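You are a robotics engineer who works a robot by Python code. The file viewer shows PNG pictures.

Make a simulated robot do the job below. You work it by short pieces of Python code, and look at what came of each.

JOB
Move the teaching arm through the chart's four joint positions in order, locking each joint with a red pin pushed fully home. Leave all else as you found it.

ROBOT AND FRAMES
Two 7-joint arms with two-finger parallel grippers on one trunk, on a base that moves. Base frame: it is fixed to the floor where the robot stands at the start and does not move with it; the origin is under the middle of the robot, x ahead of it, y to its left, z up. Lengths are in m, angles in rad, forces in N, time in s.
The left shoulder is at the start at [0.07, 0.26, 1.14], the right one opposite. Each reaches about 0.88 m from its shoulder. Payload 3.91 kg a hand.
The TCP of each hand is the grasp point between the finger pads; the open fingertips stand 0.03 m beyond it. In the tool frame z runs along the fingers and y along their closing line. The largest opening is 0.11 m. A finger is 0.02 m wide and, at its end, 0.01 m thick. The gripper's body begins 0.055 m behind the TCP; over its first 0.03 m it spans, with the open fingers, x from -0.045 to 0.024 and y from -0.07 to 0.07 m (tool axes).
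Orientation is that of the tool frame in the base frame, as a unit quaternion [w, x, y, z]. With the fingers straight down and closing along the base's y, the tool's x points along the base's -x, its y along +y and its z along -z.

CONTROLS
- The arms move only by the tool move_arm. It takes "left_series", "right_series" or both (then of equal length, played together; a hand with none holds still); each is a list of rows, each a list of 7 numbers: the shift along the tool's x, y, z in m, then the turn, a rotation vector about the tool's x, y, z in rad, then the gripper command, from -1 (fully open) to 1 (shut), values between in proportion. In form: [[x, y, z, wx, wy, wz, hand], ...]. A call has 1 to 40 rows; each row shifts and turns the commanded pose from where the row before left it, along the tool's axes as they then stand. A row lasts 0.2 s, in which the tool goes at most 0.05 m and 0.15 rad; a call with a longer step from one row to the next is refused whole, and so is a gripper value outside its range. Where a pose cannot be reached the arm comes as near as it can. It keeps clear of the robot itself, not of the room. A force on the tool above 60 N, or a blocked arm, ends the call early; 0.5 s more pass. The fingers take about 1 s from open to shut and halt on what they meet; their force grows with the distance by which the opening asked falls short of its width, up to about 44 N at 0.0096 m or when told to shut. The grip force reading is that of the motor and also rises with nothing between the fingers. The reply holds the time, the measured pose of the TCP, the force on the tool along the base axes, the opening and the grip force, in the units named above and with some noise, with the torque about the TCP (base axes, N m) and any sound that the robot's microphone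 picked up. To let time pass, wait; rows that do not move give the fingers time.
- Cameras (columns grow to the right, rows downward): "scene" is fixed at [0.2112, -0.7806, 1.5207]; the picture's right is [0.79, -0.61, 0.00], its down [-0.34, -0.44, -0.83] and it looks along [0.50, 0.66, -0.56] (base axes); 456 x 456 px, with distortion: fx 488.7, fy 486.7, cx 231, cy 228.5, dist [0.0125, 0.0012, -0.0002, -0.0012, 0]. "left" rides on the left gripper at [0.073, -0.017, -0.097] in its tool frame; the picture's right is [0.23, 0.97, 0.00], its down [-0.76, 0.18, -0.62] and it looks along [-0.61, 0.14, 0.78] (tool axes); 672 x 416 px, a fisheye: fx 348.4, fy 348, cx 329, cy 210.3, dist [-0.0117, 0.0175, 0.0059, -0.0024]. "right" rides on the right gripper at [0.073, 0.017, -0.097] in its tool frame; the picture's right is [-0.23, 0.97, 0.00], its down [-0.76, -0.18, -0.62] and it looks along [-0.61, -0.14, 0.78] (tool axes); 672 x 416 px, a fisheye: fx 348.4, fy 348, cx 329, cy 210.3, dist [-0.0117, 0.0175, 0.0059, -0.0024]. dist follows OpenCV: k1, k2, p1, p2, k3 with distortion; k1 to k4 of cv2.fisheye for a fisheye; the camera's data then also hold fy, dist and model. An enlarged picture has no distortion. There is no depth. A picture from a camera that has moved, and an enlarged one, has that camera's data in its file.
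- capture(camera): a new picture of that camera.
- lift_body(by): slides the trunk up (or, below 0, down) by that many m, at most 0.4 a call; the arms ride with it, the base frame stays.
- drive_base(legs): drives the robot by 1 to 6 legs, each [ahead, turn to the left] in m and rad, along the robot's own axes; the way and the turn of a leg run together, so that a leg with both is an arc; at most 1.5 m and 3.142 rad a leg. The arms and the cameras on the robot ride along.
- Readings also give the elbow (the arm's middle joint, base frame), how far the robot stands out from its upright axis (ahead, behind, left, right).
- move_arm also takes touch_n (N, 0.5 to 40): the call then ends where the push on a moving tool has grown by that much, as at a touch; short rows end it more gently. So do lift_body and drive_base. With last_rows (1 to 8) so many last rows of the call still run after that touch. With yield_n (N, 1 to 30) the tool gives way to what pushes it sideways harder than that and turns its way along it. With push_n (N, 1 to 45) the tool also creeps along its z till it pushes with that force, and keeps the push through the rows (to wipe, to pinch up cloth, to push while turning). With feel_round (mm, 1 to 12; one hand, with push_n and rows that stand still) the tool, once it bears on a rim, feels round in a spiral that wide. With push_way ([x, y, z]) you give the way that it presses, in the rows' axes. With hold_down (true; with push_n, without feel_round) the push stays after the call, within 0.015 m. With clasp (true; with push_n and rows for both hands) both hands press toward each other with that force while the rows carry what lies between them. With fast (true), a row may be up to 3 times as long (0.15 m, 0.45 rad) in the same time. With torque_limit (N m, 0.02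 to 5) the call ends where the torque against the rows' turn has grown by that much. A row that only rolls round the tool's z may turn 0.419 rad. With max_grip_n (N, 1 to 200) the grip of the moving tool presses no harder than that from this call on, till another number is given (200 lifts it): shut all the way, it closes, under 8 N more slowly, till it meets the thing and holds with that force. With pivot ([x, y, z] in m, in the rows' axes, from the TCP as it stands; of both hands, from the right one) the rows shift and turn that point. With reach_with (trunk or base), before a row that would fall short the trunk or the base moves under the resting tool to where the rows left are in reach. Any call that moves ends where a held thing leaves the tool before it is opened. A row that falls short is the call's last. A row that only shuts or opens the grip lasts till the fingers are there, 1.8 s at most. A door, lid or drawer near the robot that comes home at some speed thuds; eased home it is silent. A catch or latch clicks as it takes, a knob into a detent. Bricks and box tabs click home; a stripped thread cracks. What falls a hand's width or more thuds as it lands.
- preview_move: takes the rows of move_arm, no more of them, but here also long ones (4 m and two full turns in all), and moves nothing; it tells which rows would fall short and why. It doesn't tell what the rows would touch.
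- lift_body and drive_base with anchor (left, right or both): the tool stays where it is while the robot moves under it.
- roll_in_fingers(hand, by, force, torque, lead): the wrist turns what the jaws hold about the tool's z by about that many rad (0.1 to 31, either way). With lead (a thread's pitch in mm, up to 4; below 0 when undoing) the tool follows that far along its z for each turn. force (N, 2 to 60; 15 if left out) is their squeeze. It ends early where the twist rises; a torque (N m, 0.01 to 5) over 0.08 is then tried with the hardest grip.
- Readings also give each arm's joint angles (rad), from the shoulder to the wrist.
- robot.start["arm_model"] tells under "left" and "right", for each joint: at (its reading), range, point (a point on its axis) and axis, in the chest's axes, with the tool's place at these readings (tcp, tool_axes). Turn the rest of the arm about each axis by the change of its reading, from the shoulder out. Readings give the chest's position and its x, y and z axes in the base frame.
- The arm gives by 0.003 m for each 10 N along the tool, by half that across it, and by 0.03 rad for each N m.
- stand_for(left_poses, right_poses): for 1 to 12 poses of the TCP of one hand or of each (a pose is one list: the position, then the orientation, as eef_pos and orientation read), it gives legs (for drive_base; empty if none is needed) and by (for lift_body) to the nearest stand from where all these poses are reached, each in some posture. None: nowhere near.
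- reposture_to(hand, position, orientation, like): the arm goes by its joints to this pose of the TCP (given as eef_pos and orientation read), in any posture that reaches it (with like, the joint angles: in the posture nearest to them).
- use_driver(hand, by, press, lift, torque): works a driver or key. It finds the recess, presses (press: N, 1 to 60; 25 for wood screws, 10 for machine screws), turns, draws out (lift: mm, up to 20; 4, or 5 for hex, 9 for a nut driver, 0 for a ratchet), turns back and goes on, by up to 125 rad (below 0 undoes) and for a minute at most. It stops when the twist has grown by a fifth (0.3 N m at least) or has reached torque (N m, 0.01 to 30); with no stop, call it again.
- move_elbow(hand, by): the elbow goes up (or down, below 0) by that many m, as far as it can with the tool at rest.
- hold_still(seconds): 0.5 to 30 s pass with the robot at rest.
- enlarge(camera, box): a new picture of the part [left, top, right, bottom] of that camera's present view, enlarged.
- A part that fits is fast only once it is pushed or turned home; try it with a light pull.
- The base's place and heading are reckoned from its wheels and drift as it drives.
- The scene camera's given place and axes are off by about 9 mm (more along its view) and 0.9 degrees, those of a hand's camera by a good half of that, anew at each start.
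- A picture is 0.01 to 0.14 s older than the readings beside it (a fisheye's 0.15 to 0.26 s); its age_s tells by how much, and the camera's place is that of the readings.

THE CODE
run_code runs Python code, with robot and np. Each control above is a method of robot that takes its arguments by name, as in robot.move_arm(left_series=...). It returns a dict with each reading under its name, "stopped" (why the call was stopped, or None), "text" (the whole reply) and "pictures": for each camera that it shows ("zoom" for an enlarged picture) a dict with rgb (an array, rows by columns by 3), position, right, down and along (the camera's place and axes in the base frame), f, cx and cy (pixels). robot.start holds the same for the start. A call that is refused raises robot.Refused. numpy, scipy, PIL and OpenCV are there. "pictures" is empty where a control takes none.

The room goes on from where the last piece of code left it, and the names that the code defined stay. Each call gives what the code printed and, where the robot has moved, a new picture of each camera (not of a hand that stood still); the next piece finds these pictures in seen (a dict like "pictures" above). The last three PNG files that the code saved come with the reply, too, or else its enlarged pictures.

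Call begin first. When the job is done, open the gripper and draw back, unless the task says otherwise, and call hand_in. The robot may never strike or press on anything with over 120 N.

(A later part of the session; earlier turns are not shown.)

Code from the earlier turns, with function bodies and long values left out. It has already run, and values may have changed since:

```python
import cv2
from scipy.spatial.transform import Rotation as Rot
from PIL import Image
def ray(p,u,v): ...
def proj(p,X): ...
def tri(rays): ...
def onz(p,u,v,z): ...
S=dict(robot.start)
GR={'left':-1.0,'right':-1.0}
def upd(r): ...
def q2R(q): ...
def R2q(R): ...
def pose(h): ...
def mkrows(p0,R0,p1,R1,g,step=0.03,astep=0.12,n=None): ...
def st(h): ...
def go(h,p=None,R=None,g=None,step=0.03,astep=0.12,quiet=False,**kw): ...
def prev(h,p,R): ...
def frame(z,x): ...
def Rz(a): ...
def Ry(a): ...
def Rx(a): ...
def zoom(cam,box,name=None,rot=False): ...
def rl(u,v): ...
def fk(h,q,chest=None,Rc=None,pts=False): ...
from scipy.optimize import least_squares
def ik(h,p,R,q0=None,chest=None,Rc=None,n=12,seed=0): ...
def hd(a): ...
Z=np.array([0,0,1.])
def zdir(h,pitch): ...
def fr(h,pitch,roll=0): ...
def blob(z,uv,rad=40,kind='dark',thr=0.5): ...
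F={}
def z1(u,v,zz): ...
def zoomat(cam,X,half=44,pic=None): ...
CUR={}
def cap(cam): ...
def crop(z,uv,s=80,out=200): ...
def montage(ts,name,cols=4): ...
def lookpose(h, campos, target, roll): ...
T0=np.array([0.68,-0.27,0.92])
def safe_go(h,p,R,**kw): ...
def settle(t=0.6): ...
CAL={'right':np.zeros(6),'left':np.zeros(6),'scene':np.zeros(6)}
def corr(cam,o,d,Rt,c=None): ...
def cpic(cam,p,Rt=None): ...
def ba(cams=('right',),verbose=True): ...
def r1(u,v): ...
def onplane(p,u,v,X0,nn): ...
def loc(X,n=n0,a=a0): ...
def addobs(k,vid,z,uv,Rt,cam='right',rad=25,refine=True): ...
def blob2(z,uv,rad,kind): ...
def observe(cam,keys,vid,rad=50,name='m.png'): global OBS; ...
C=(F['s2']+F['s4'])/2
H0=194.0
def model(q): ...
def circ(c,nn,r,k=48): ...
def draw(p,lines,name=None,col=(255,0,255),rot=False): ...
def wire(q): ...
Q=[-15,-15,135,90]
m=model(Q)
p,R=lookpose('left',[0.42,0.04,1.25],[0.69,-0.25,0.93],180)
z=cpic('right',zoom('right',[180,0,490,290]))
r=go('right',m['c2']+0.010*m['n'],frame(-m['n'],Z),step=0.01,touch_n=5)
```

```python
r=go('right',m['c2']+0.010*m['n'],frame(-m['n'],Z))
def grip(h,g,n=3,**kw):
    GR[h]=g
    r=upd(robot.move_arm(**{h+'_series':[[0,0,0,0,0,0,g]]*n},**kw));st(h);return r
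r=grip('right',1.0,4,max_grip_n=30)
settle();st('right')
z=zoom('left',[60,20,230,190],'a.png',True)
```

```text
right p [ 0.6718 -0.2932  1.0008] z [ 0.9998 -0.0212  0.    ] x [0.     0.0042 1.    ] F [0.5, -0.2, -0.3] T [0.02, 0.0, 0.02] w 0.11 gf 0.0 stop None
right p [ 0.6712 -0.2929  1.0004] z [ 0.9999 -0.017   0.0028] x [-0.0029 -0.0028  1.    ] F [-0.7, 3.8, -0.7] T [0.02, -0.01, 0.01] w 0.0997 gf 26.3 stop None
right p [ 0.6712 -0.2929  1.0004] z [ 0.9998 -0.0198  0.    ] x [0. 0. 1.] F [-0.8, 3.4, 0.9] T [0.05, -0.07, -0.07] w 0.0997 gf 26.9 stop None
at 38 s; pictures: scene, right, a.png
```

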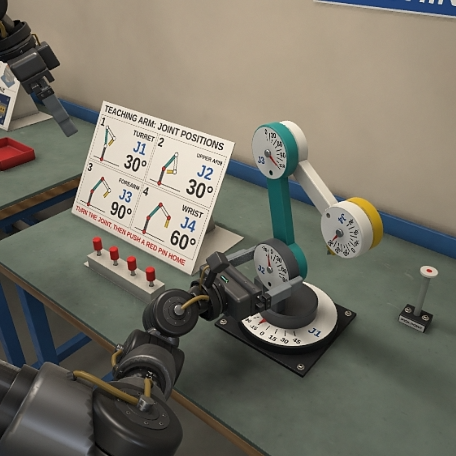

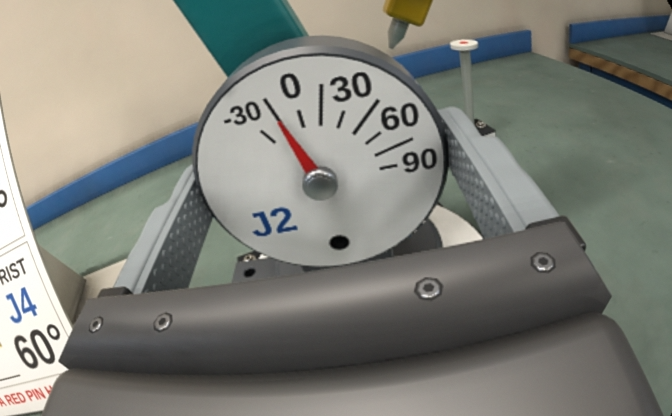

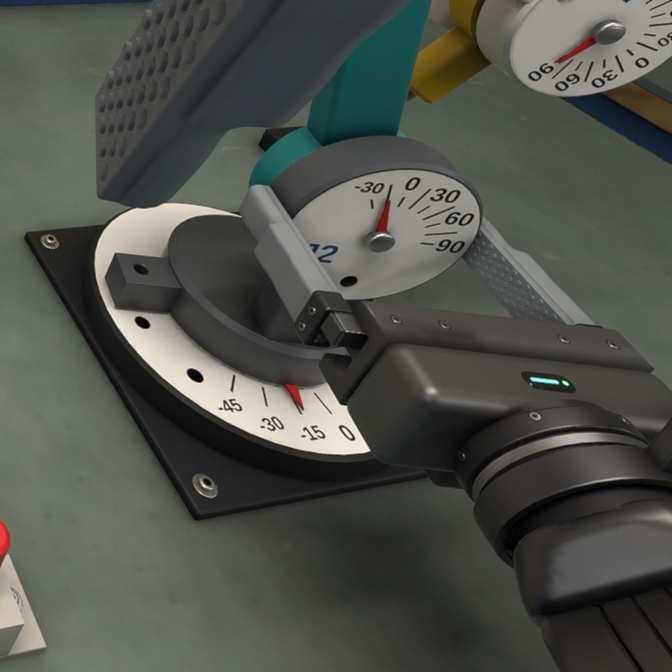

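```python
def go(h,p=None,R=None,g=None,step=0.03,astep=0.12,quiet=False,tail=2,**kw):
    p0,R0=pose(h)
    p=p0 if p is None else np.array(p,float); R=R0 if R is None else R
    if g is not None: GR[h]=g
    rows=mkrows(p0,R0,p,R,GR[h],step,astep)+[[0,0,0,0,0,0,GR[h]]]*tail
    for i in range(0,len(rows),40):
        r=upd(robot.move_arm(**{h+'_series':rows[i:i+40]},**kw))
        if r['stopped']: break
    if not quiet: st(h)
    return r
def arc(h,X0,ax,deg,dstep=1.5,shift=np.zeros(3),turn=True,tail=2,**kw):
    p,R=pose(h);N=max(1,int(np.ceil(abs(deg)/dstep)));rows=[]
    D=Rot.from_rotvec(np.array(ax)*np.radians(deg)/N).as_matrix()
    for i in range(N):
        p1=X0+D@(p-X0)+shift/N;R1=D@R if turn else R
        rows+=mkrows(p,R,p1,R1,GR[h],n=1);p,R=p1,R1
    rows+=[[0,0,0,0,0,0,GR[h]]]*tail
    r=upd(robot.move_arm(**{h+'_series':rows},**kw));st(h)
    p,R=pose(h);print('  torque about axis',np.array(ax)@(np.array(S[h+'_ft_torque'])+np.cross(p-X0,S[h+'_force'])))
    return r
r=arc('right',C,Z,5,1.0,shift=np.array([0,0.0006,0]),touch_n=20)
r=arc('right',C,Z,5,1.0,touch_n=20)
z=zoom('left',[60,20,230,190],'a.png',True)
```

```text
right p [ 0.6712 -0.2959  1.0005] z [0.9983 0.0579 0.    ] x [ 0.     -0.0014  1.    ] F [0.3, 2.4, 0.2] T [0.0, 0.0, -0.38] w 0.0997 gf 26.5 stop None
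  torque about axis -0.5228871890917376
right p [ 0.6713 -0.3002  0.9989] z [0.9902 0.1397 0.0031] x [-0.0025 -0.0044  1.    ] F [0.8, 2.4, 0.5] T [-0.02, -0.14, -0.46] w 0.0997 gf 26.5 stop None
  torque about axis -0.597431255121557
at 41 s; pictures: scene, right, a.png
```

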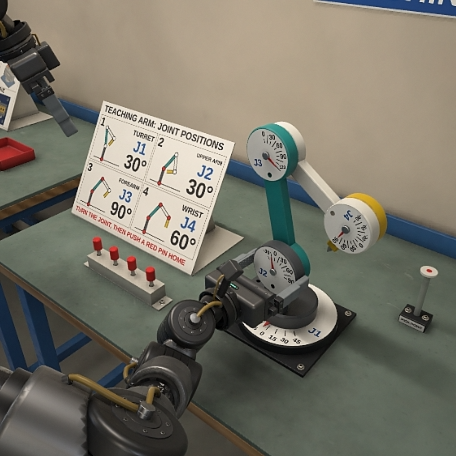

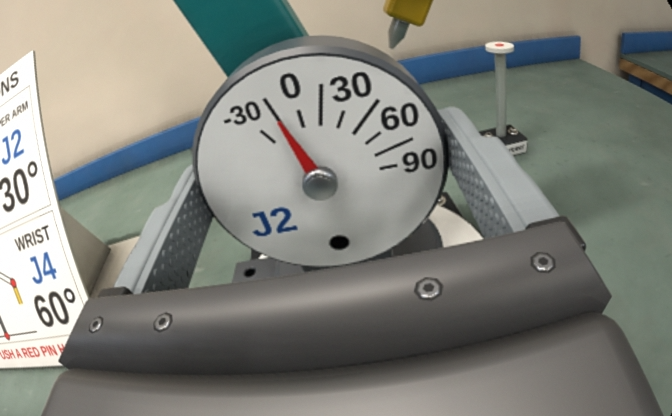

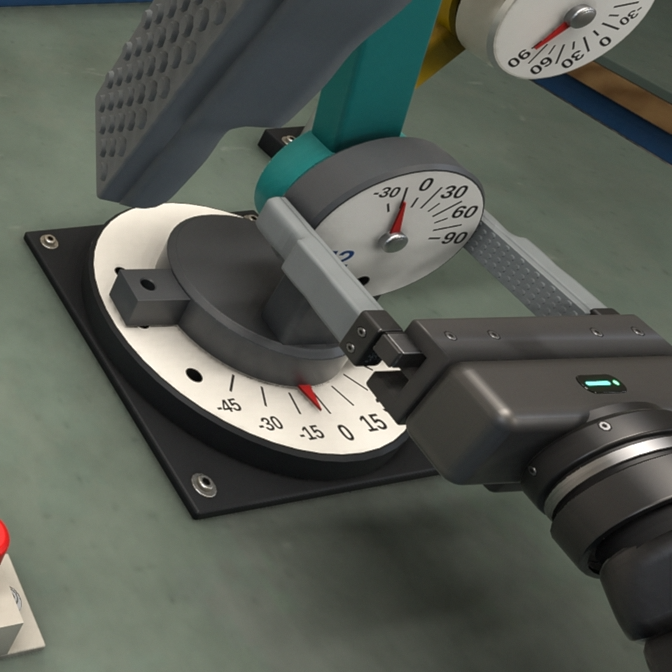

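```python
r=arc('right',C,Z,17,1.5,touch_n=20)
r=arc('right',C,Z,16,1.5,touch_n=20)
cap('left')
z=zoom('left',[100,30,212,142],'a.png',True)
```

```text
right p [ 0.6762 -0.3187  1.0014] z [ 0.9045  0.4264 -0.0018] x [ 0.0037 -0.0035  1.    ] F [1.0, 4.0, 0.7] T [-0.01, 0.0, -0.28] w 0.0997 gf 26.6 stop None
  torque about axis -0.47356938118271547
right p [ 0.6861 -0.3317  1.0002] z [ 0.7509  0.6604 -0.0061] x [0.0071 0.0012 1.    ] F [0.2, 5.1, 0.3] T [-0.07, -0.05, -0.4] w 0.0997 gf 26.3 stop None
  torque about axis -0.6220392190438504
at 47 s; pictures: scene, right, a.png
```

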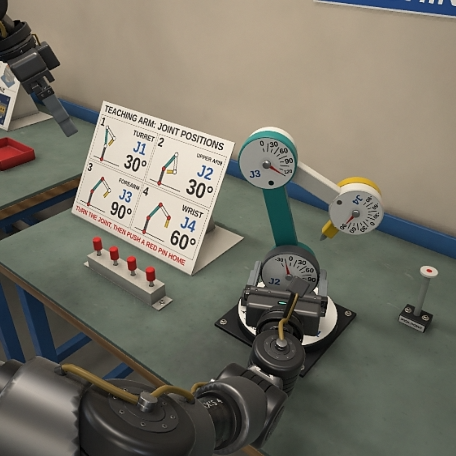

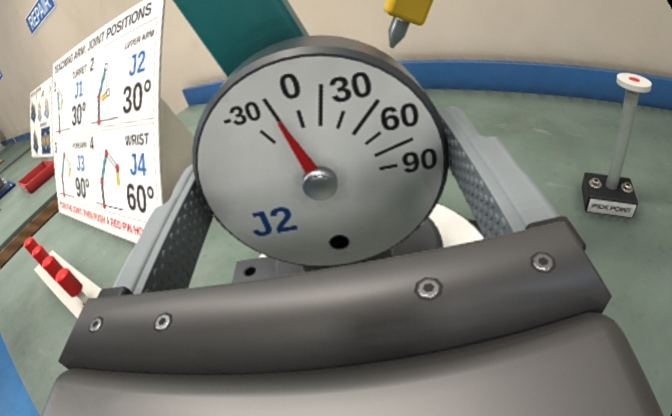

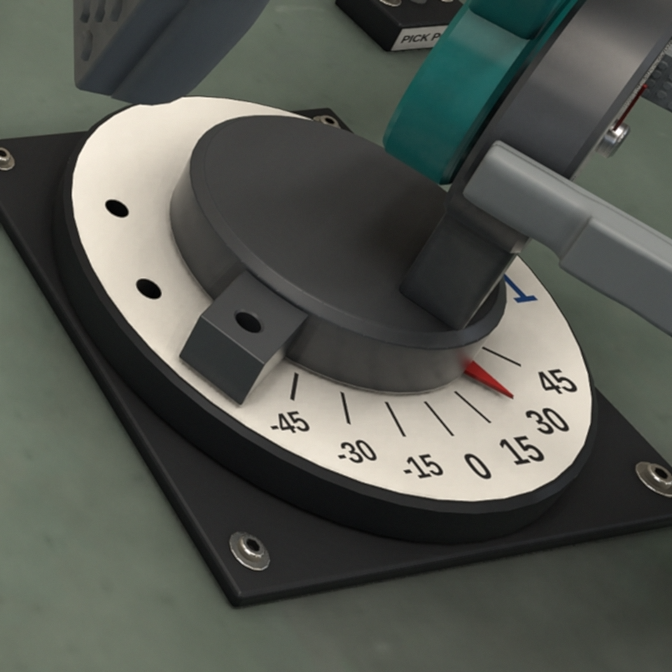

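```python
zd=0.8803
ID={'hA':C+0.075*hd(H0-60)+zd*Z,'hB':C+0.075*hd(H0-90)+zd*Z,'hC':C+0.075*hd(H0-120)+zd*Z}
for k,ang in [('s1',-45),('s2',45),('s3',135),('s4',-135)]: ID[k]=C+0.1231*hd(H0+ang)+0.862*Z
for k in ID:
    if k in F: print(k,(F[k]-ID[k])*1000)
def det(cam,X,kind='dark',rad=50,half=44):
    z=zoomat(cam,X,half,pic=cpic(cam,CUR[cam]))
    if z is None: return None,None
    zc=cpic(cam,z);uv=proj(zc,X)[0];b=blob2(z,uv,rad,kind);t=crop(z,uv,125)
    if b: cv2.drawMarker(t,(int(100+(b[0]-uv[0])*.8),int(100+(b[1]-uv[1])*.8)),(0,255,0),cv2.MARKER_CROSS,10,1)
    return (ray(zc,b[0],b[1]) if b else None),t
def fitcal(cam,pts,name='m.png',rad=50):
    cap(cam);Rt=pose(cam)[1] if cam!='scene' else np.eye(3);ob=[];ts=[]
    for k,X in pts.items():
        rr,t=det(cam,X,rad=rad)
        if t is not None: ts.append(t)
        if rr: ob.append((k,X,rr))
    montage(ts,name)
    def res(x): return np.array([np.cross(X-corr(cam,*rr,Rt,x)[0],corr(cam,*rr,Rt,x)[1])*1000 for k,X,rr in ob])
    s=least_squares(lambda x:np.r_[res(x).ravel()/0.2,(x+CAL[cam])/np.array([.005]*3+[.009]*3)],np.zeros(6),x_scale=0.001,loss='soft_l1',f_scale=2)
    print([(o[0],round(float(e),2)) for o,e in zip(ob,np.linalg.norm(res(s.x),axis=1))])
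    CAL[cam]=CAL[cam]+s.x;print(CAL[cam])
# rough start from the picture just seen
zz=z;Rt=pose('left')[1]
ob=[(ID['hB'],(671-149,671-288)),(ID['hC'],(671-117,671-208)),(ID['s1'],(671-253,671-545)),(ID['s2'],(671-661,671-472))]
def rs(x): return np.array([np.cross(X-corr('left',*ray(zz,*uv),Rt,x)[0],corr('left',*ray(zz,*uv),Rt,x)[1])*1000 for X,uv in ob]).ravel()
s=least_squares(lambda x:np.r_[rs(x)/0.4,x/np.array([.005]*3+[.009]*3)],np.zeros(6),x_scale=0.001);CAL['left']=s.x;print(s.x,rs(s.x))
fitcal('left',{k:ID[k] for k in['hB','hC','s1','s2','s4']},rad=25)
def j1meas(cam='left',guess=28):
    cap(cam);rr,t=det(cam,model([guess,0,0,0])['lug'],rad=25);o,d=rr
    X=o+d*(0.906-o[2])/d[2];v=X-C
    ang=np.degrees(np.arctan2(v[1],v[0]))-(H0-90);print('J1',ang,'radius',np.hypot(v[0],v[1]));Image.fromarray(t).save('t.png');return ang
j1meas()
```

```text
hA [-1.4797  0.7451 -0.1124]
hB [-0.9562  0.8522 -0.1521]
s1 [-0.4977  0.1684  0.5501]
s2 [-0.4586  0.1792  0.1289]
s4 [ 0.4586 -0.1792  0.18  ]
[ 0.0022 -0.0005  0.0054 -0.0068  0.0019 -0.0029] [ 0.1369  0.1026  0.0507  0.0424 -0.0758  0.0872 -0.1443 -0.1619  0.0136 -0.0537  0.1113 -0.1503]
[('hB', 0.56), ('hC', 0.61), ('s1', 0.39), ('s2', 0.1), ('s4', 0.56)]
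[ 0.0024 -0.0026  0.0027 -0.0105  0.0041 -0.0069]
J1 27.4464320589191 radius 0.07627182071591938
at 47 s; pictures: m.png, t.png
```

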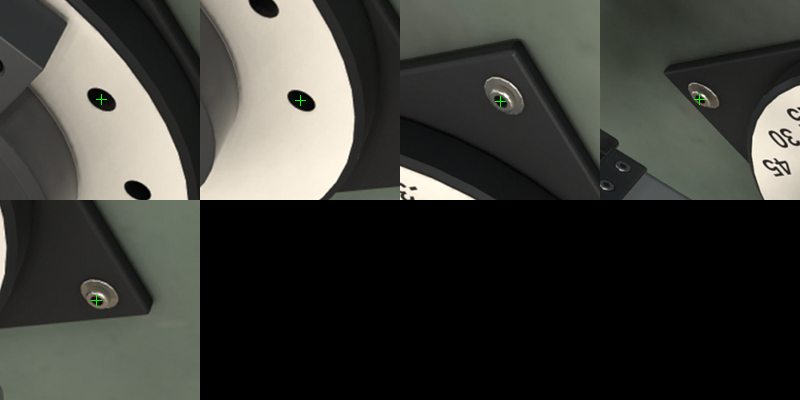

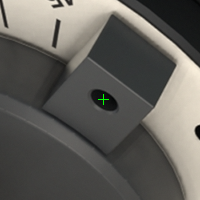

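```python
for k,an in[('hA',60),('hB',90),('hC',120)]: ID[k]=C+0.0761*hd(H0-an)+zd*Z
fitcal('left',{k:ID[k] for k in['hB','hC','s1','s2','s4']},rad=25)
a1=j1meas()
r=arc('right',C,Z,(30-a1)*0.8,0.5);settle()
fitcal('left',{k:ID[k] for k in['hB','hC','s1','s2','s4']},rad=25)
a1=j1meas(guess=30)
```

```text
[('hB', 0.12), ('hC', 0.17), ('s1', 0.08), ('s2', 0.05), ('s4', 0.12)]
[ 0.0021 -0.001   0.0022 -0.0087  0.0053 -0.0072]
J1 27.170395219903185 radius 0.07657073436688047
right p [ 0.6868 -0.3334  1.0002] z [ 0.7286  0.6849 -0.0034] x [0.0045 0.0002 1.    ] F [-1.3, 2.6, 0.3] T [0.03, -0.1, -0.37] w 0.0997 gf 26.4 stop None
  torque about axis -0.5387562402524695
[('hB', 0.12), ('hC', 0.15), ('s1', 0.06), ('s2', 0.04), ('s4', 0.09)]
[ 0.0023 -0.001   0.0019 -0.0089  0.0053 -0.0071]
J1 29.25815309569137 radius 0.07665937587814274
at 49 s; pictures: scene, right, m.png, t.png
```

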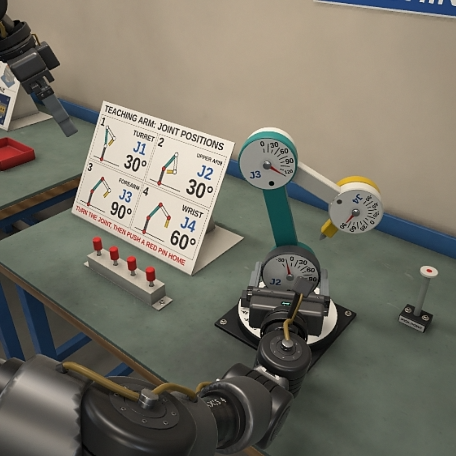

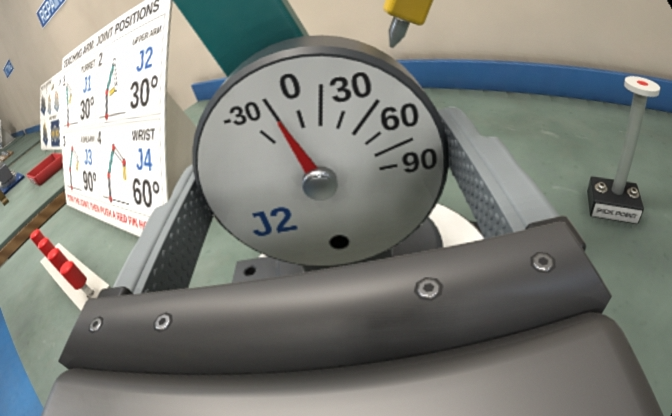

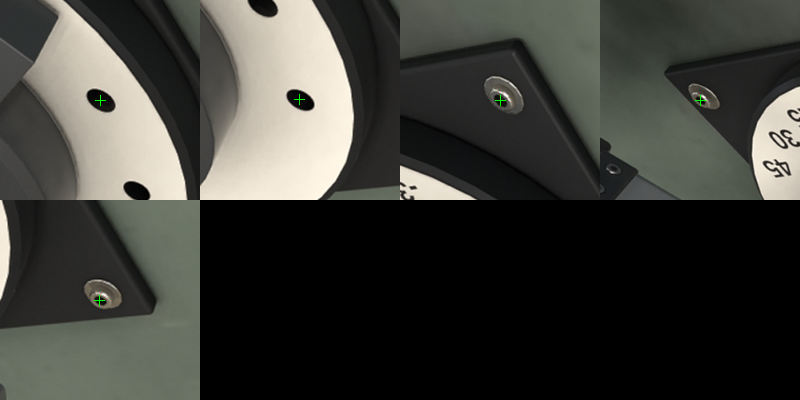

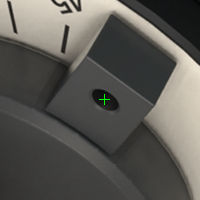

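```python
r=arc('right',C,Z,0.72,0.4);settle()
a1=j1meas(guess=30)
if abs(a1-30)<0.25:
    r=grip('right',-1.0,3);settle();a1=j1meas(guess=30)
```

```text
right p [ 0.6885 -0.3341  0.9998] z [ 0.7159  0.6982 -0.0047] x [0.0058 0.0008 1.    ] F [-0.5, 4.8, 0.4] T [0.04, -0.07, -0.38] w 0.0997 gf 26.7 stop None
  torque about axis -0.6057414329178727
J1 30.188770147167958 radius 0.07667294832342014
right p [ 0.6887 -0.3342  0.9995] z [ 0.7181  0.6959 -0.006 ] x [0.0071 0.0013 1.    ] F [-0.4, 0.0, -1.5] T [-0.01, -0.04, 0.03] w 0.11 gf 0.1 stop None
J1 30.45945140408807 radius 0.07792582949281787
at 53 s; pictures: scene, right, t.png
```

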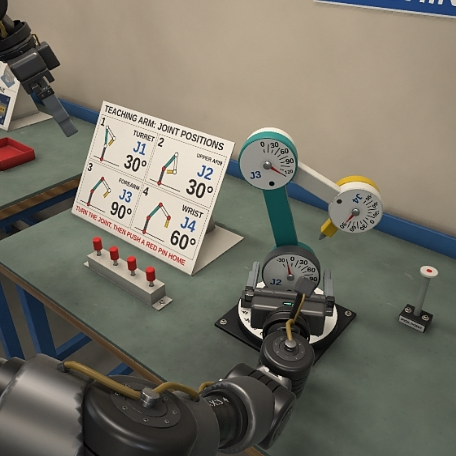

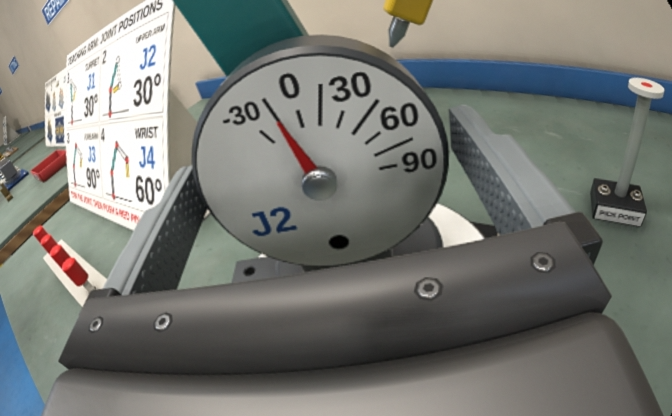

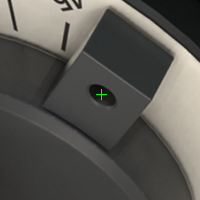

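```python
fitcal('left',{k:ID[k] for k in['hB','hC','s1','s2','s4']},rad=25)
a1=j1meas(guess=30)
print(S['robot x, y, heading'],S['chest position'],S['chest axes'])
z=zoom('left',[120,50,200,130],'a.png',True)
```

```text
[('hB', 0.11), ('hC', 0.17), ('s1', 0.13), ('s2', 0.06), ('s4', 0.17)]
[ 0.0008 -0.0003  0.0027 -0.0065  0.0064 -0.0082]
J1 30.16651318924761 radius 0.07670394125677461
[-0.0017, 0.0012, 0.005] [0.0004, -0.0002, 1.2637] [[1.0, 0.0001, -0.0002], [-0.0001, 1.0, 0.0002], [0.0002, -0.0002, 1.0]]
at 53 s; pictures: m.png, t.png, a.png
```

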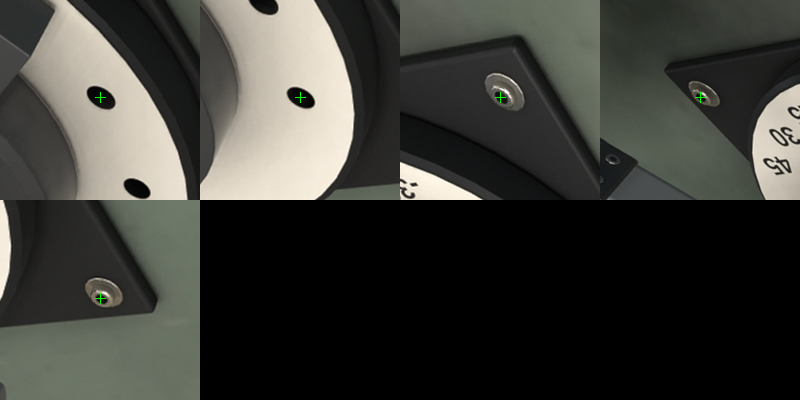

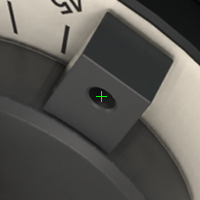

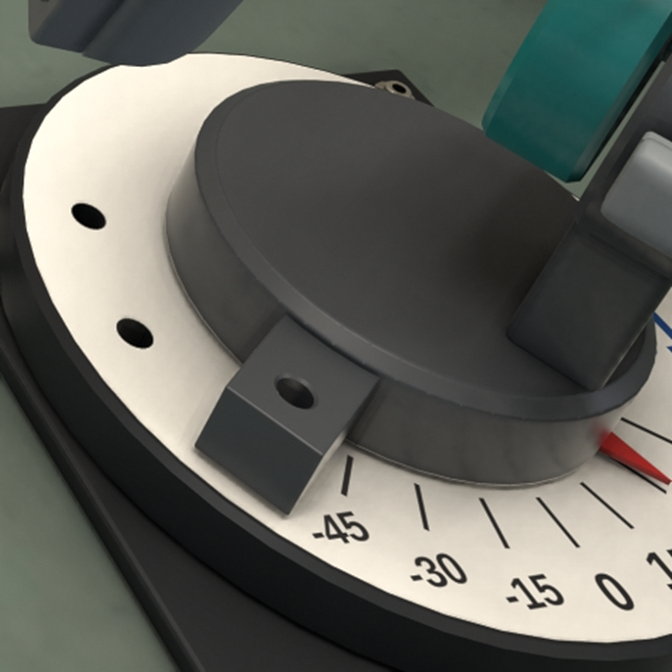

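```python
Q=[30,-15,135,90];m=model(Q)
p,R=pose('right');r=go('right',p+0.10*m['n']+0.02*Z,R,step=0.02)
lug=C+0.0761*hd(H0-60)+0.907*Z;print(lug)
for h in('right','left'):
  for hh,pt,ro in [(-46,50,0),(-46,50,180),(-30,50,0),(-30,50,180),(-30,35,0),(-46,60,180)]:
    s=ik(h,lug+0.06*Z,fr(hh,pt,ro),n=5);print(h,hh,pt,ro,[(round(mm,2),q.round(2),fk(h,q,pts=True)[2][3].round(2)) for mm,q in s[:1]])
```

```text
right p [ 0.6166 -0.4066  1.0202] z [ 0.7097  0.7045 -0.0047] x [0.0058 0.0008 1.    ] F [-0.1, -0.1, 0.0] T [0.01, -0.03, 0.01] w 0.11 gf 0.0 stop None
[ 0.6783 -0.2376  0.907 ]
right -46 50 0 [(0.19, array([ 0.8 ,  0.23, -0.65,  1.46, -0.25, -1.82, -1.67]), array([ 0.36, -0.33,  1.02]))]
right -46 50 180 [(0.24, array([ 1.74,  0.08, -2.32,  1.29, -1.22, -0.27, -2.65]), array([ 0.45, -0.27,  1.31]))]
right -30 50 0 [(0.31, array([ 0.72,  0.22, -0.44,  1.55, -0.56, -1.69, -1.75]), array([ 0.34, -0.33,  1.  ]))]
right -30 50 180 [(0.32, array([ 0.73,  0.28, -0.68,  1.58,  0.18, -1.69,  0.88]), array([ 0.34, -0.34,  1.  ]))]
right -30 35 0 [(0.41, array([ 0.87,  0.43, -0.95,  1.61, -0.52, -1.6 , -1.35]), array([ 0.35, -0.39,  1.05]))]
right -46 60 180 [(0.24, array([ 1.76,  0.13, -2.3 ,  1.25, -1.15, -0.1 , -2.76]), array([ 0.45, -0.29,  1.32]))]
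left -46 50 0 []
left -46 50 180 []
left -30 50 0 []
left -30 50 180 []
left -30 35 0 [(0.05, array([ 1.17, -0.35, -1.4 ,  0.75, -0.34, -0.68, -1.73]), array([0.39, 0.1 , 1.13]))]
left -46 60 180 []
at 55 s; pictures: scene, right
```

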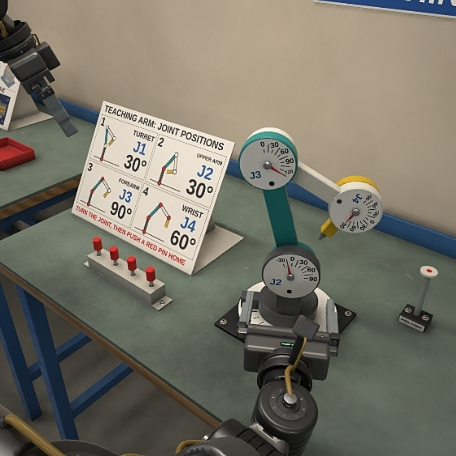

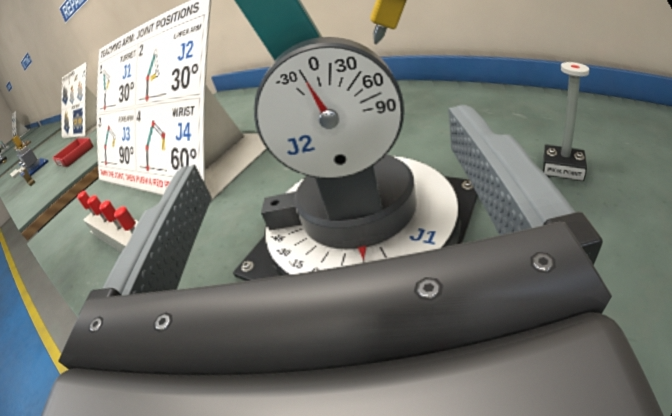

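```python
qq=[1.74,0.08,-2.32,1.29,-1.22,-0.27,-2.65]
for hh,pt in [(-30,52),(-10,52),(0,52),(14,52)]:
  for pp in ([0.555,-0.08,0.92],[0.50,-0.09,1.02]):
    s=ik('right',np.array(pp),fr(hh,pt,180),q0=qq,n=1);print(hh,pt,pp,[(round(mm,2),q.round(2)) for mm,q in s[:1]])
print(S['right_joint angles'])
p,R=pose('right')
prev('right',[0.52,-0.36,1.08],fr(20,30));
```

```text
-30 52 [0.555, -0.08, 0.92] [(0.18, array([ 1.71, -0.2 , -2.3 ,  1.64, -1.29, -0.37, -2.3 ]))]
-30 52 [0.5, -0.09, 1.02] [(0.17, array([ 2.04, -0.24, -2.27,  2.02, -1.26, -0.19, -2.03]))]
-10 52 [0.555, -0.08, 0.92] [(0.29, array([ 1.7 , -0.04, -2.24,  1.79, -1.18, -0.62, -2.65]))]
-10 52 [0.5, -0.09, 1.02] [(0.26, array([ 2.02, -0.11, -2.25,  2.15, -1.21, -0.45, -2.32]))]
0 52 [0.555, -0.08, 0.92] [(0.09, array([ 1.68,  0.05, -2.22,  1.85, -1.06, -0.71, -2.91]))]
0 52 [0.5, -0.09, 1.02] [(0.3, array([ 2.  , -0.02, -2.22,  2.2 , -1.16, -0.56, -2.53]))]
14 52 [0.555, -0.08, 0.92] []
14 52 [0.5, -0.09, 1.02] [(0.05, array([ 1.93,  0.17, -2.14,  2.24, -1.08, -0.67, -2.95]))]
[1.054, 1.155, -1.726, 1.438, 0.578, 0.517, -1.71]
every row is in reach
at 55 s; pictures: scene
```

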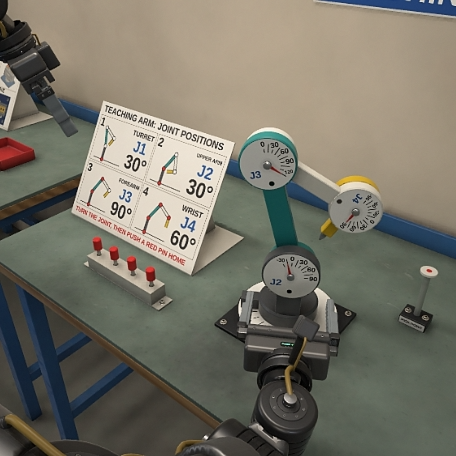

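```python
safe_go('left',[0.36,0.30,1.28],fr(-5,70,180))
for c,ro in [([0.45,-0.42,1.18],0),([0.45,-0.30,1.18],-90),([0.45,-0.17,1.18],240)]:
    p,R=lookpose('right',c,T0,ro)
    if safe_go('right',p,R,tail=0) is None: break
    print(S['right_joint angles'])
else:
    safe_go('right',[0.50,-0.07,1.02],fr(-20,60,180));print(S['right_joint angles'])
```

```text
PREVIEW left hand would fall short: row 5, 6 (row 5: joint 5, 7 at its end (1 is at the shoulder); short by 0.047 m and 0.017 rad; another posture of the arm reaches the last pose; with reach_with the robot looks for a place from which the rows are in reach)
right p [ 0.5031 -0.3738  1.0791] z [ 0.843   0.438  -0.3124] x [0.2621 0.1726 0.9495] F [1.1, -0.5, 0.6] T [-0.02, 0.0, -0.02] w 0.11 gf 0.0 stop None
[1.243, 1.529, -1.703, 2.246, 0.099, -0.262, -1.831]
right p [ 0.5271 -0.3137  1.0842] z [ 0.6072  0.5057 -0.6128] x [-0.4003  0.861   0.3139] F [-0.6, 0.1, 0.7] T [-0.02, 0.02, 0.02] w 0.11 gf 0.1 stop None
[1.496, 1.3, -1.56, 2.171, -0.621, -0.169, -2.667]
right p [ 0.5199 -0.2289  1.0988] z [ 0.6425  0.1631 -0.7487] x [-0.2582  0.966  -0.0111] F [0.4, -0.5, 0.2] T [-0.01, 0.03, 0.02] w 0.11 gf 0.0 stop None
[1.812, 0.782, -1.686, 2.361, -1.3, -0.546, -1.868]
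PREVIEW right hand would fall short: row 7, 8 (row 7: the arm would meet the other arm; short by 0.015 m and 0.087 rad; the last pose is in reach with the trunk moved by 0.1 m; with reach_with the robot looks for a place from which the rows are in reach)
[1.812, 0.782, -1.686, 2.361, -1.3, -0.546, -1.868]
at 61 s; pictures: scene, right
```

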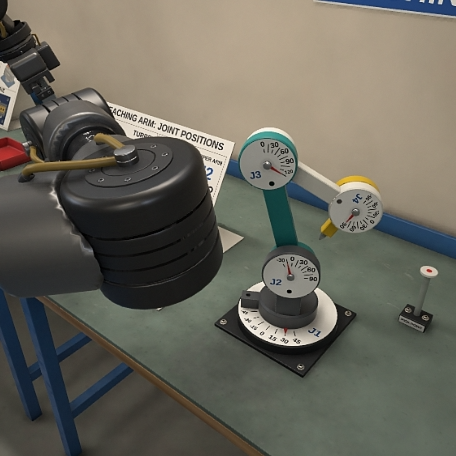

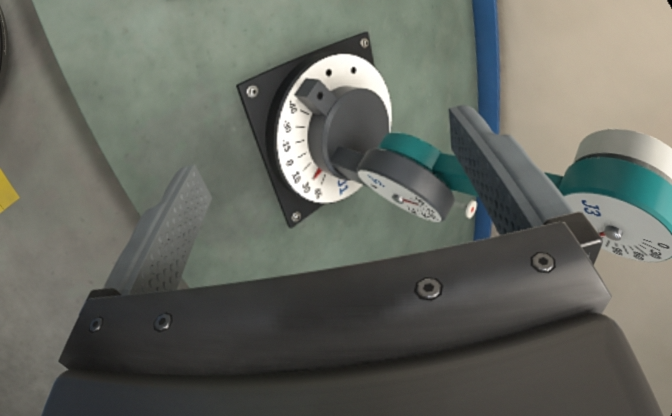

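```python
for hh in (25,40):
    if safe_go('left',[0.36,0.34,1.28],fr(hh,80,180)) is not None: break
print(S['left_joint angles'])
safe_go('right',[0.50,-0.07,1.02],fr(-20,60,180));print(S['right_joint angles'])
```

```text
left p [0.3599 0.3397 1.2808] z [ 0.1561  0.0692 -0.9853] x [-0.8935 -0.4154 -0.1707] F [0.4, 0.0, -0.1] T [0.05, 0.0, -0.04] w 0.1097 gf 0.1 stop None
[2.829, 0.829, -2.117, 2.33, -1.422, 0.707, -2.955]
right p [ 0.5011 -0.0709  1.019 ] z [ 0.4734 -0.1718 -0.8639] x [-0.8116  0.2962 -0.5036] F [0.2, -0.5, 0.0] T [-0.01, 0.02, -0.01] w 0.11 gf 0.0 stop None
[2.002, -0.106, -2.161, 2.005, -1.216, -0.213, -2.313]
at 68 s; pictures: scene, right, left
```

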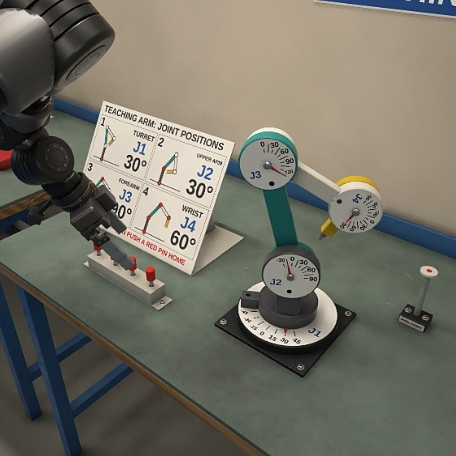

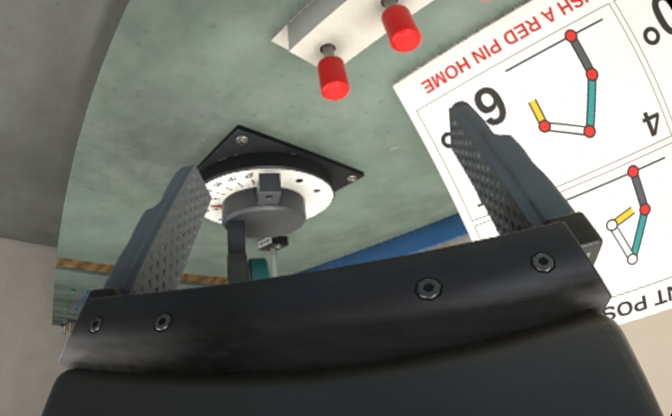

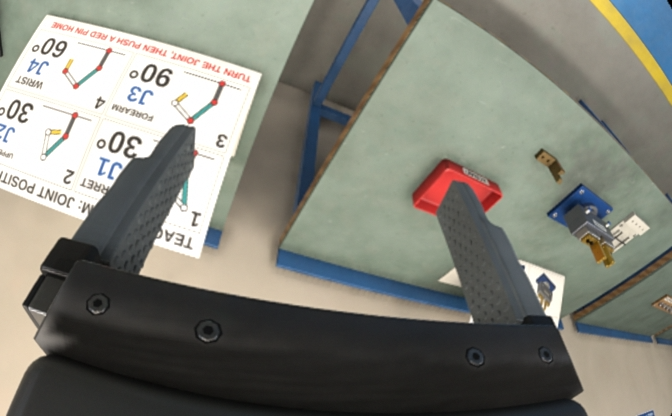

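```python
settle();cap('right')
PV=[cpic('right',zoom('right',[290,0,440,115],'a.png',True))]
safe_go('right',[0.50,0.0,1.0],fr(-28,66,180));settle();cap('right')
PV.append(cpic('right',zoom('right',[200,0,480,160],'b.png',True)))
```

```text
right p [0.4997 0.     0.9991] z [ 0.3586 -0.1944 -0.913 ] x [-0.8061  0.4287 -0.4079] F [0.7, 0.2, 0.1] T [0.02, 0.01, -0.06] w 0.11 gf 0.0 stop None
at 71 s; pictures: scene, right, a.png, b.png
```

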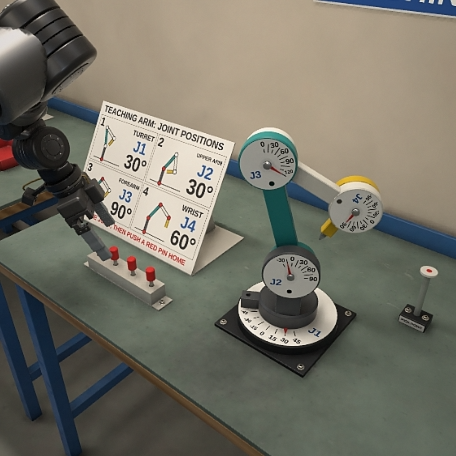

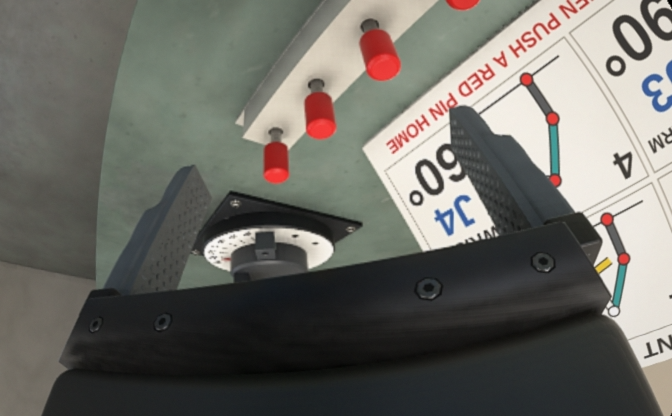

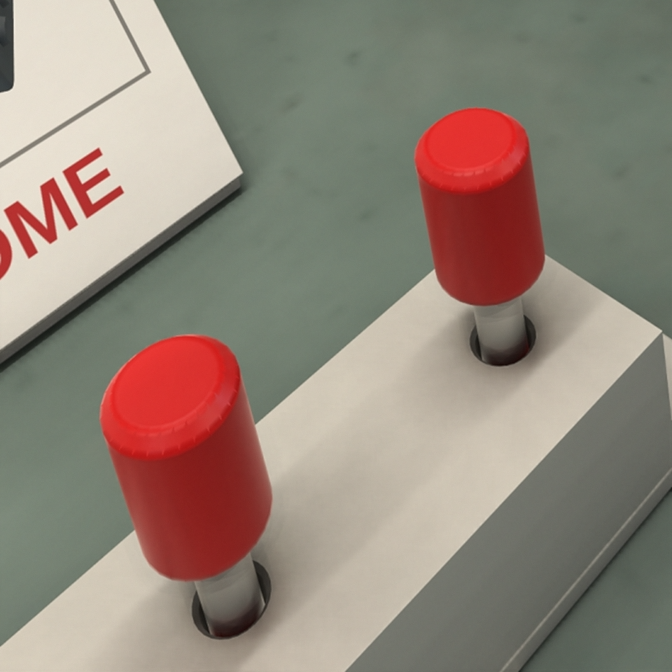

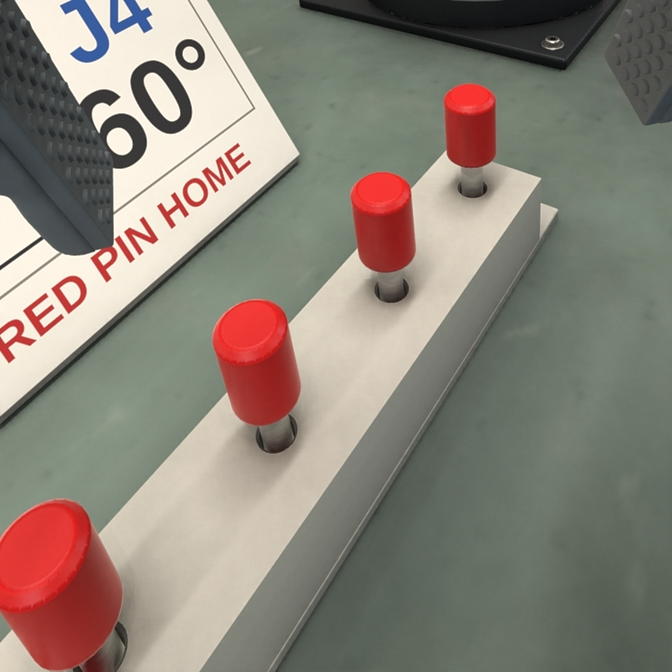

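```python
TH=np.linspace(0,2*np.pi,48,endpoint=False);DIRS=np.stack([np.cos(TH),np.sin(TH)],1)
def redmask(z):
    im=z['rgb'].astype(float);return ((im[...,0]-np.maximum(im[...,1],im[...,2]))>0.30*im[...,0]+8).astype(np.uint8)
def redsup(z,uv):
    mk=cv2.morphologyEx(redmask(z),cv2.MORPH_OPEN,np.ones((3,3)));nl,lab,stt,cen=cv2.connectedComponentsWithStats(mk)
    i=min([i for i in range(1,nl) if stt[i][4]>300],key=lambda i:np.hypot(*(cen[i]-uv)))
    ys,xs=np.nonzero(lab==i);return (np.stack([xs,ys],1)@DIRS.T).max(0)+0.4
def cappts(top,ax,r,L,ch=0.002,chb=0.001):
    return np.vstack([circ(top,ax,r-ch),circ(top-ch*ax,ax,r),circ(top-(L-chb)*ax,ax,r),circ(top-L*ax,ax,r-chb)])
def msup(z,pts): return (proj(z,pts)@DIRS.T).max(0)
def U(u,v): return np.array([671-u,671-v])
obs=[(0,3,U(480,200)),(0,2,U(185,450)),(1,3,U(470,125)),(1,2,U(383,222)),(1,1,U(256,362))]
sup=[redsup(PV[i],uv) for i,k,uv in obs]
def f(x):
    out=[]
    for (i,k,uv),s in zip(obs,sup):
        top=np.r_[x[2*(k-1):2*k],x[6]]
        out.append(msup(PV[i],cappts(top,Z,x[7],x[8],x[9],x[10]))-s)
    return np.concatenate(out)
s=least_squares(f,[0.523,0.02,0.535,-0.03,0.548,-0.083,0.925,0.009,0.028,0.002,0.001],x_scale=0.001);print(s.x,np.std(s.fun))
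print('rack hole4',tri([ray(PV[0],*U(503,340)),ray(PV[1],*U(473,188))]))
print('rack hole3',tri([ray(PV[0],*U(231,598)),ray(PV[1],*U(391,289))]))
PIN={k:np.r_[s.x[2*(k-1):2*k],s.x[6]] for k in(1,2,3)};PIN[0]=2*PIN[1]-PIN[2];rc,Lc=s.x[7],s.x[8]
draw(PV[0],[cappts(PIN[k],Z,rc,Lc) for k in(2,3)]+[circ(PIN[k]-0.04*Z,Z,0.004) for k in (2,3)],'a.png',col=(0,255,0),rot=True);
```

```text
[ 0.5255  0.0256  0.5389 -0.0275  0.5521 -0.0804  0.9282  0.0088  0.0274  0.002   0.0024] 0.43475506943937087
rack hole4 (array([ 0.5511, -0.0798,  0.887 ]), [3.686879990542779e-05, 3.6868799905382254e-05])
rack hole3 (array([ 0.5391, -0.0273,  0.886 ]), [0.0001238053747625063, 0.00012380537476264675])
at 71 s; pictures: a.png
```

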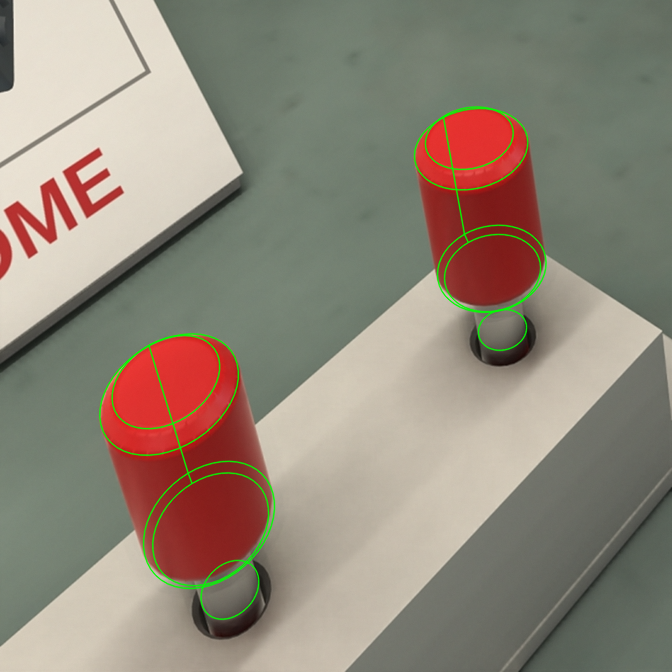

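```python
Rg=fr(-20,52,180);G=PIN[3]-0.011*Z;pg=G-0.021*Rg[:,2]
r=safe_go('right',pg-0.02*Rg[:,2]+0.035*Z,Rg,g=0.3);print(S['right_joint angles'])
r=go('right',pg-0.025*Rg[:,2],Rg,step=0.01)
def fitcap(cam,top,ax,free='pos',name=None,half=60,rot=False):
    cap(cam);z=cpic(cam,zoomat(cam,top-0.014*ax,half,pic=cpic(cam,CUR[cam])))
    sp=redsup(z,proj(z,top-0.014*ax)[0])
    s=least_squares(lambda x:msup(z,cappts(top+x,ax,0.0089,0.0277,0.002,0.0023))-sp,np.zeros(3),x_scale=0.001,loss='soft_l1')
    print('cap shift',s.x*1000,'rms',np.std(s.fun))
    if name: draw(z,[cappts(top+s.x,ax,0.0089,0.0277,0.002,0.0023)],name,col=(0,255,0),rot=rot)
    return top+s.x
t3=fitcap('right',PIN[3],Z,name='a.png',rot=True)
```

```text
right p [ 0.5287 -0.0719  0.9866] z [ 0.579  -0.2114 -0.7874] x [-0.7401  0.2688 -0.6164] F [0.1, 0.7, 0.0] T [0.0, -0.02, 0.0] w 0.0389 gf 0.0 stop None
[1.923, -0.202, -2.288, 1.908, -1.22, -0.36, -2.274]
right p [ 0.5234 -0.0692  0.9541] z [ 0.579  -0.2114 -0.7874] x [-0.7401  0.2688 -0.6164] F [0.1, -0.4, -0.7] T [-0.02, 0.02, 0.0] w 0.0389 gf 0.0 stop None
cap shift [ 2.5389 -3.5998 -0.761 ] rms 1.6143102102986815
at 74 s; pictures: scene, right, a.png
```

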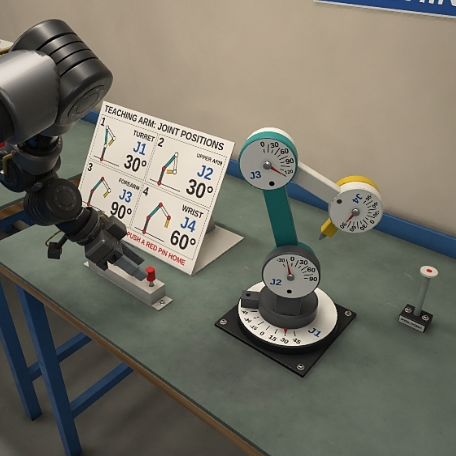

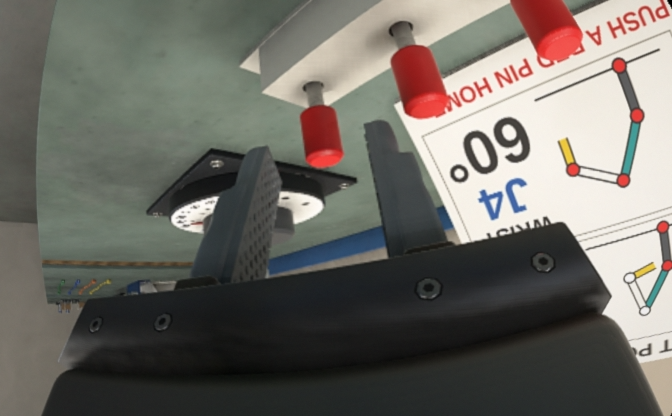

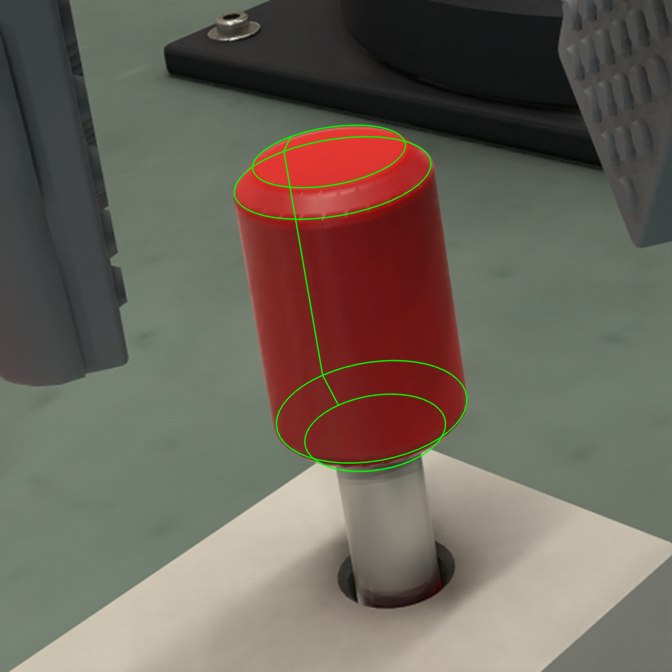

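```python
def cappts(top,ax,r,L,ch=0.002,chb=0.002):
    o=[]
    for t in np.radians([0,30,60,90]):
        o.append(circ(top-ch*(1-np.cos(t))*ax,ax,r-ch*(1-np.sin(t))))
        o.append(circ(top-(L-chb*(1-np.cos(t)))*ax,ax,r-chb*(1-np.sin(t))))
    return np.vstack(o)
cap('right');z=cpic('right',zoomat('right',PIN[3]-0.014*Z,60,pic=cpic('right',CUR['right'])));PV=PV[:2]+[z]
obs=obs[:5]+[(2,3,proj(z,PIN[3]-0.014*Z)[0])];sup=[redsup(PV[i],uv) for i,k,uv in obs]
def f(x):
    out=[]
    for (i,k,uv),s in zip(obs,sup):
        top=np.r_[x[2*(k-1):2*k],x[6]]+x[11+3*i:14+3*i]
        out.append(msup(PV[i],cappts(top,Z,x[7],x[8],x[9],x[10]))-s)
    return np.r_[np.concatenate(out),x[11:]/0.0005*2]
s=least_squares(f,[0.5255,0.0256,0.5389,-0.0275,0.552,-0.0804,0.928,0.009,0.027,0.002,0.002]+[0]*9,x_scale=0.001);print(s.x,np.std(s.fun))
Rt=pose('right')[1];print(Rt.T@(np.r_[s.x[4:7]]+s.x[17:20]-pose('right')[0]))
```

```text
[ 0.5259  0.0249  0.5393 -0.0283  0.5525 -0.0814  0.9278  0.009   0.0261  0.0029  0.002   0.0002  0.0008 -0.0004 -0.0001  0.0006 -0.0001 -0.0001
 -0.0014  0.0005] 0.7339168307607752
[-0.0093 -0.0028  0.04  ]
at 74 s; pictures: 246_zoom.png
```

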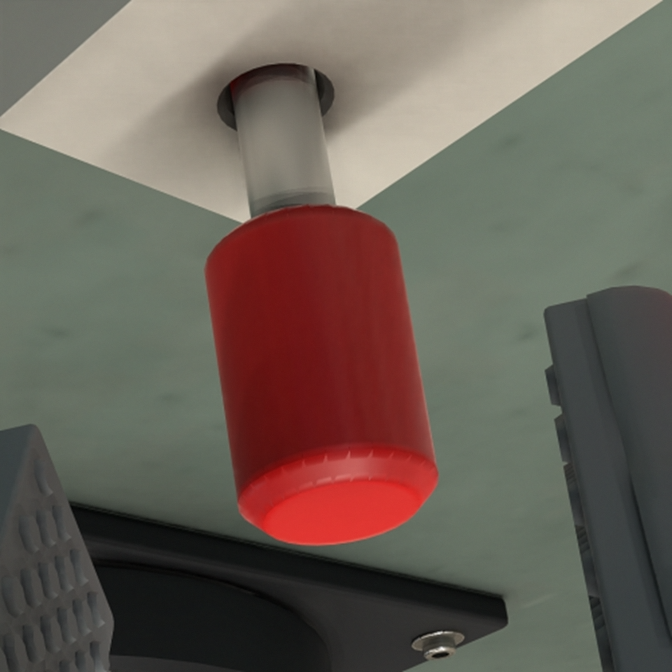

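```python
def fingerwire(h):
    p,R=pose(h);w=S[h+'_grip_width']/2;L=[]
    for sg in(-1,1):
        L.append([p+R@np.array(v) for v in [(0.01,sg*w,-0.02),(0.01,sg*w,0.03),(-0.01,sg*w,0.03),(-0.01,sg*w,-0.02)]])
        L.append([p+R@np.array(v) for v in [(0.01,sg*w,0.03),(0.01,sg*(w+0.01),0.03),(0.01,sg*(w+0.01),-0.02)]])
    return L
z=cpic('right',zoom('right',[215,80,435,290]));draw(z,fingerwire('right'),'a.png',col=(0,255,0));
```

```text
at 74 s; pictures: a.png
```

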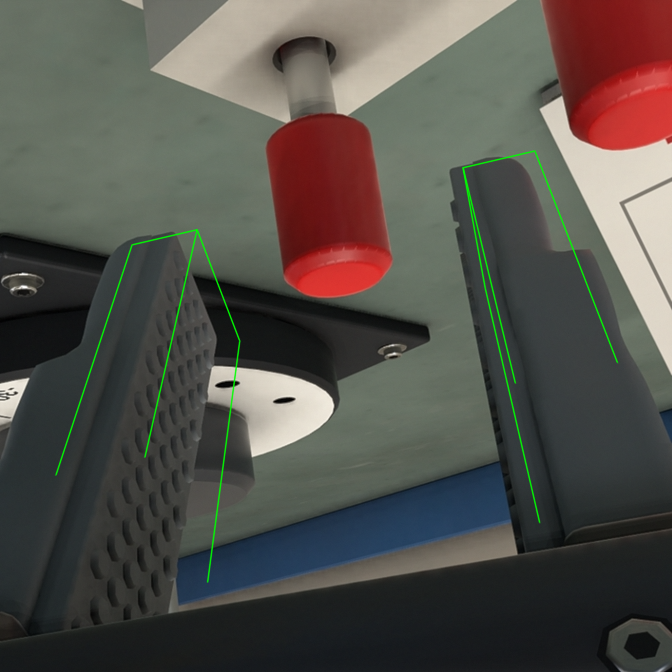

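```python
pk,Rk=pose('right')
r=go('right',pk+0.045*Z,g=-1.0,tail=5)
FZ=[]
def fingerzoom():
    cap('right');p,R=pose('right');w=S['right_grip_width']/2;out=[]
    for sg in(-1,1):
        z=zoomat('right',p+R@np.array([0,sg*w,0.03]),45,pic=cpic('right',CUR['right']));FZ.append((z,p,R,sg*w));out.append(z['rgb'])
    return out
o=fingerzoom();Image.fromarray(np.hstack(o)).save('a.png')
grip('right',0.6,4);settle()
o=fingerzoom();Image.fromarray(np.hstack(o)).save('b.png')
```

```text
right p [ 0.5238 -0.0705  0.9987] z [ 0.5797 -0.209  -0.7875] x [-0.7407  0.2677 -0.6163] F [0.9, -0.5, 0.3] T [0.01, -0.01, 0.04] w 0.1101 gf 0.1 stop None
right p [ 0.5238 -0.0701  0.9982] z [ 0.5801 -0.2135 -0.7861] x [-0.739   0.2678 -0.6182] F [0.4, -0.4, 0.9] T [-0.04, 0.01, 0.0] w 0.0218 gf 0.1 stop None
at 80 s; pictures: scene, right, a.png, b.png
```

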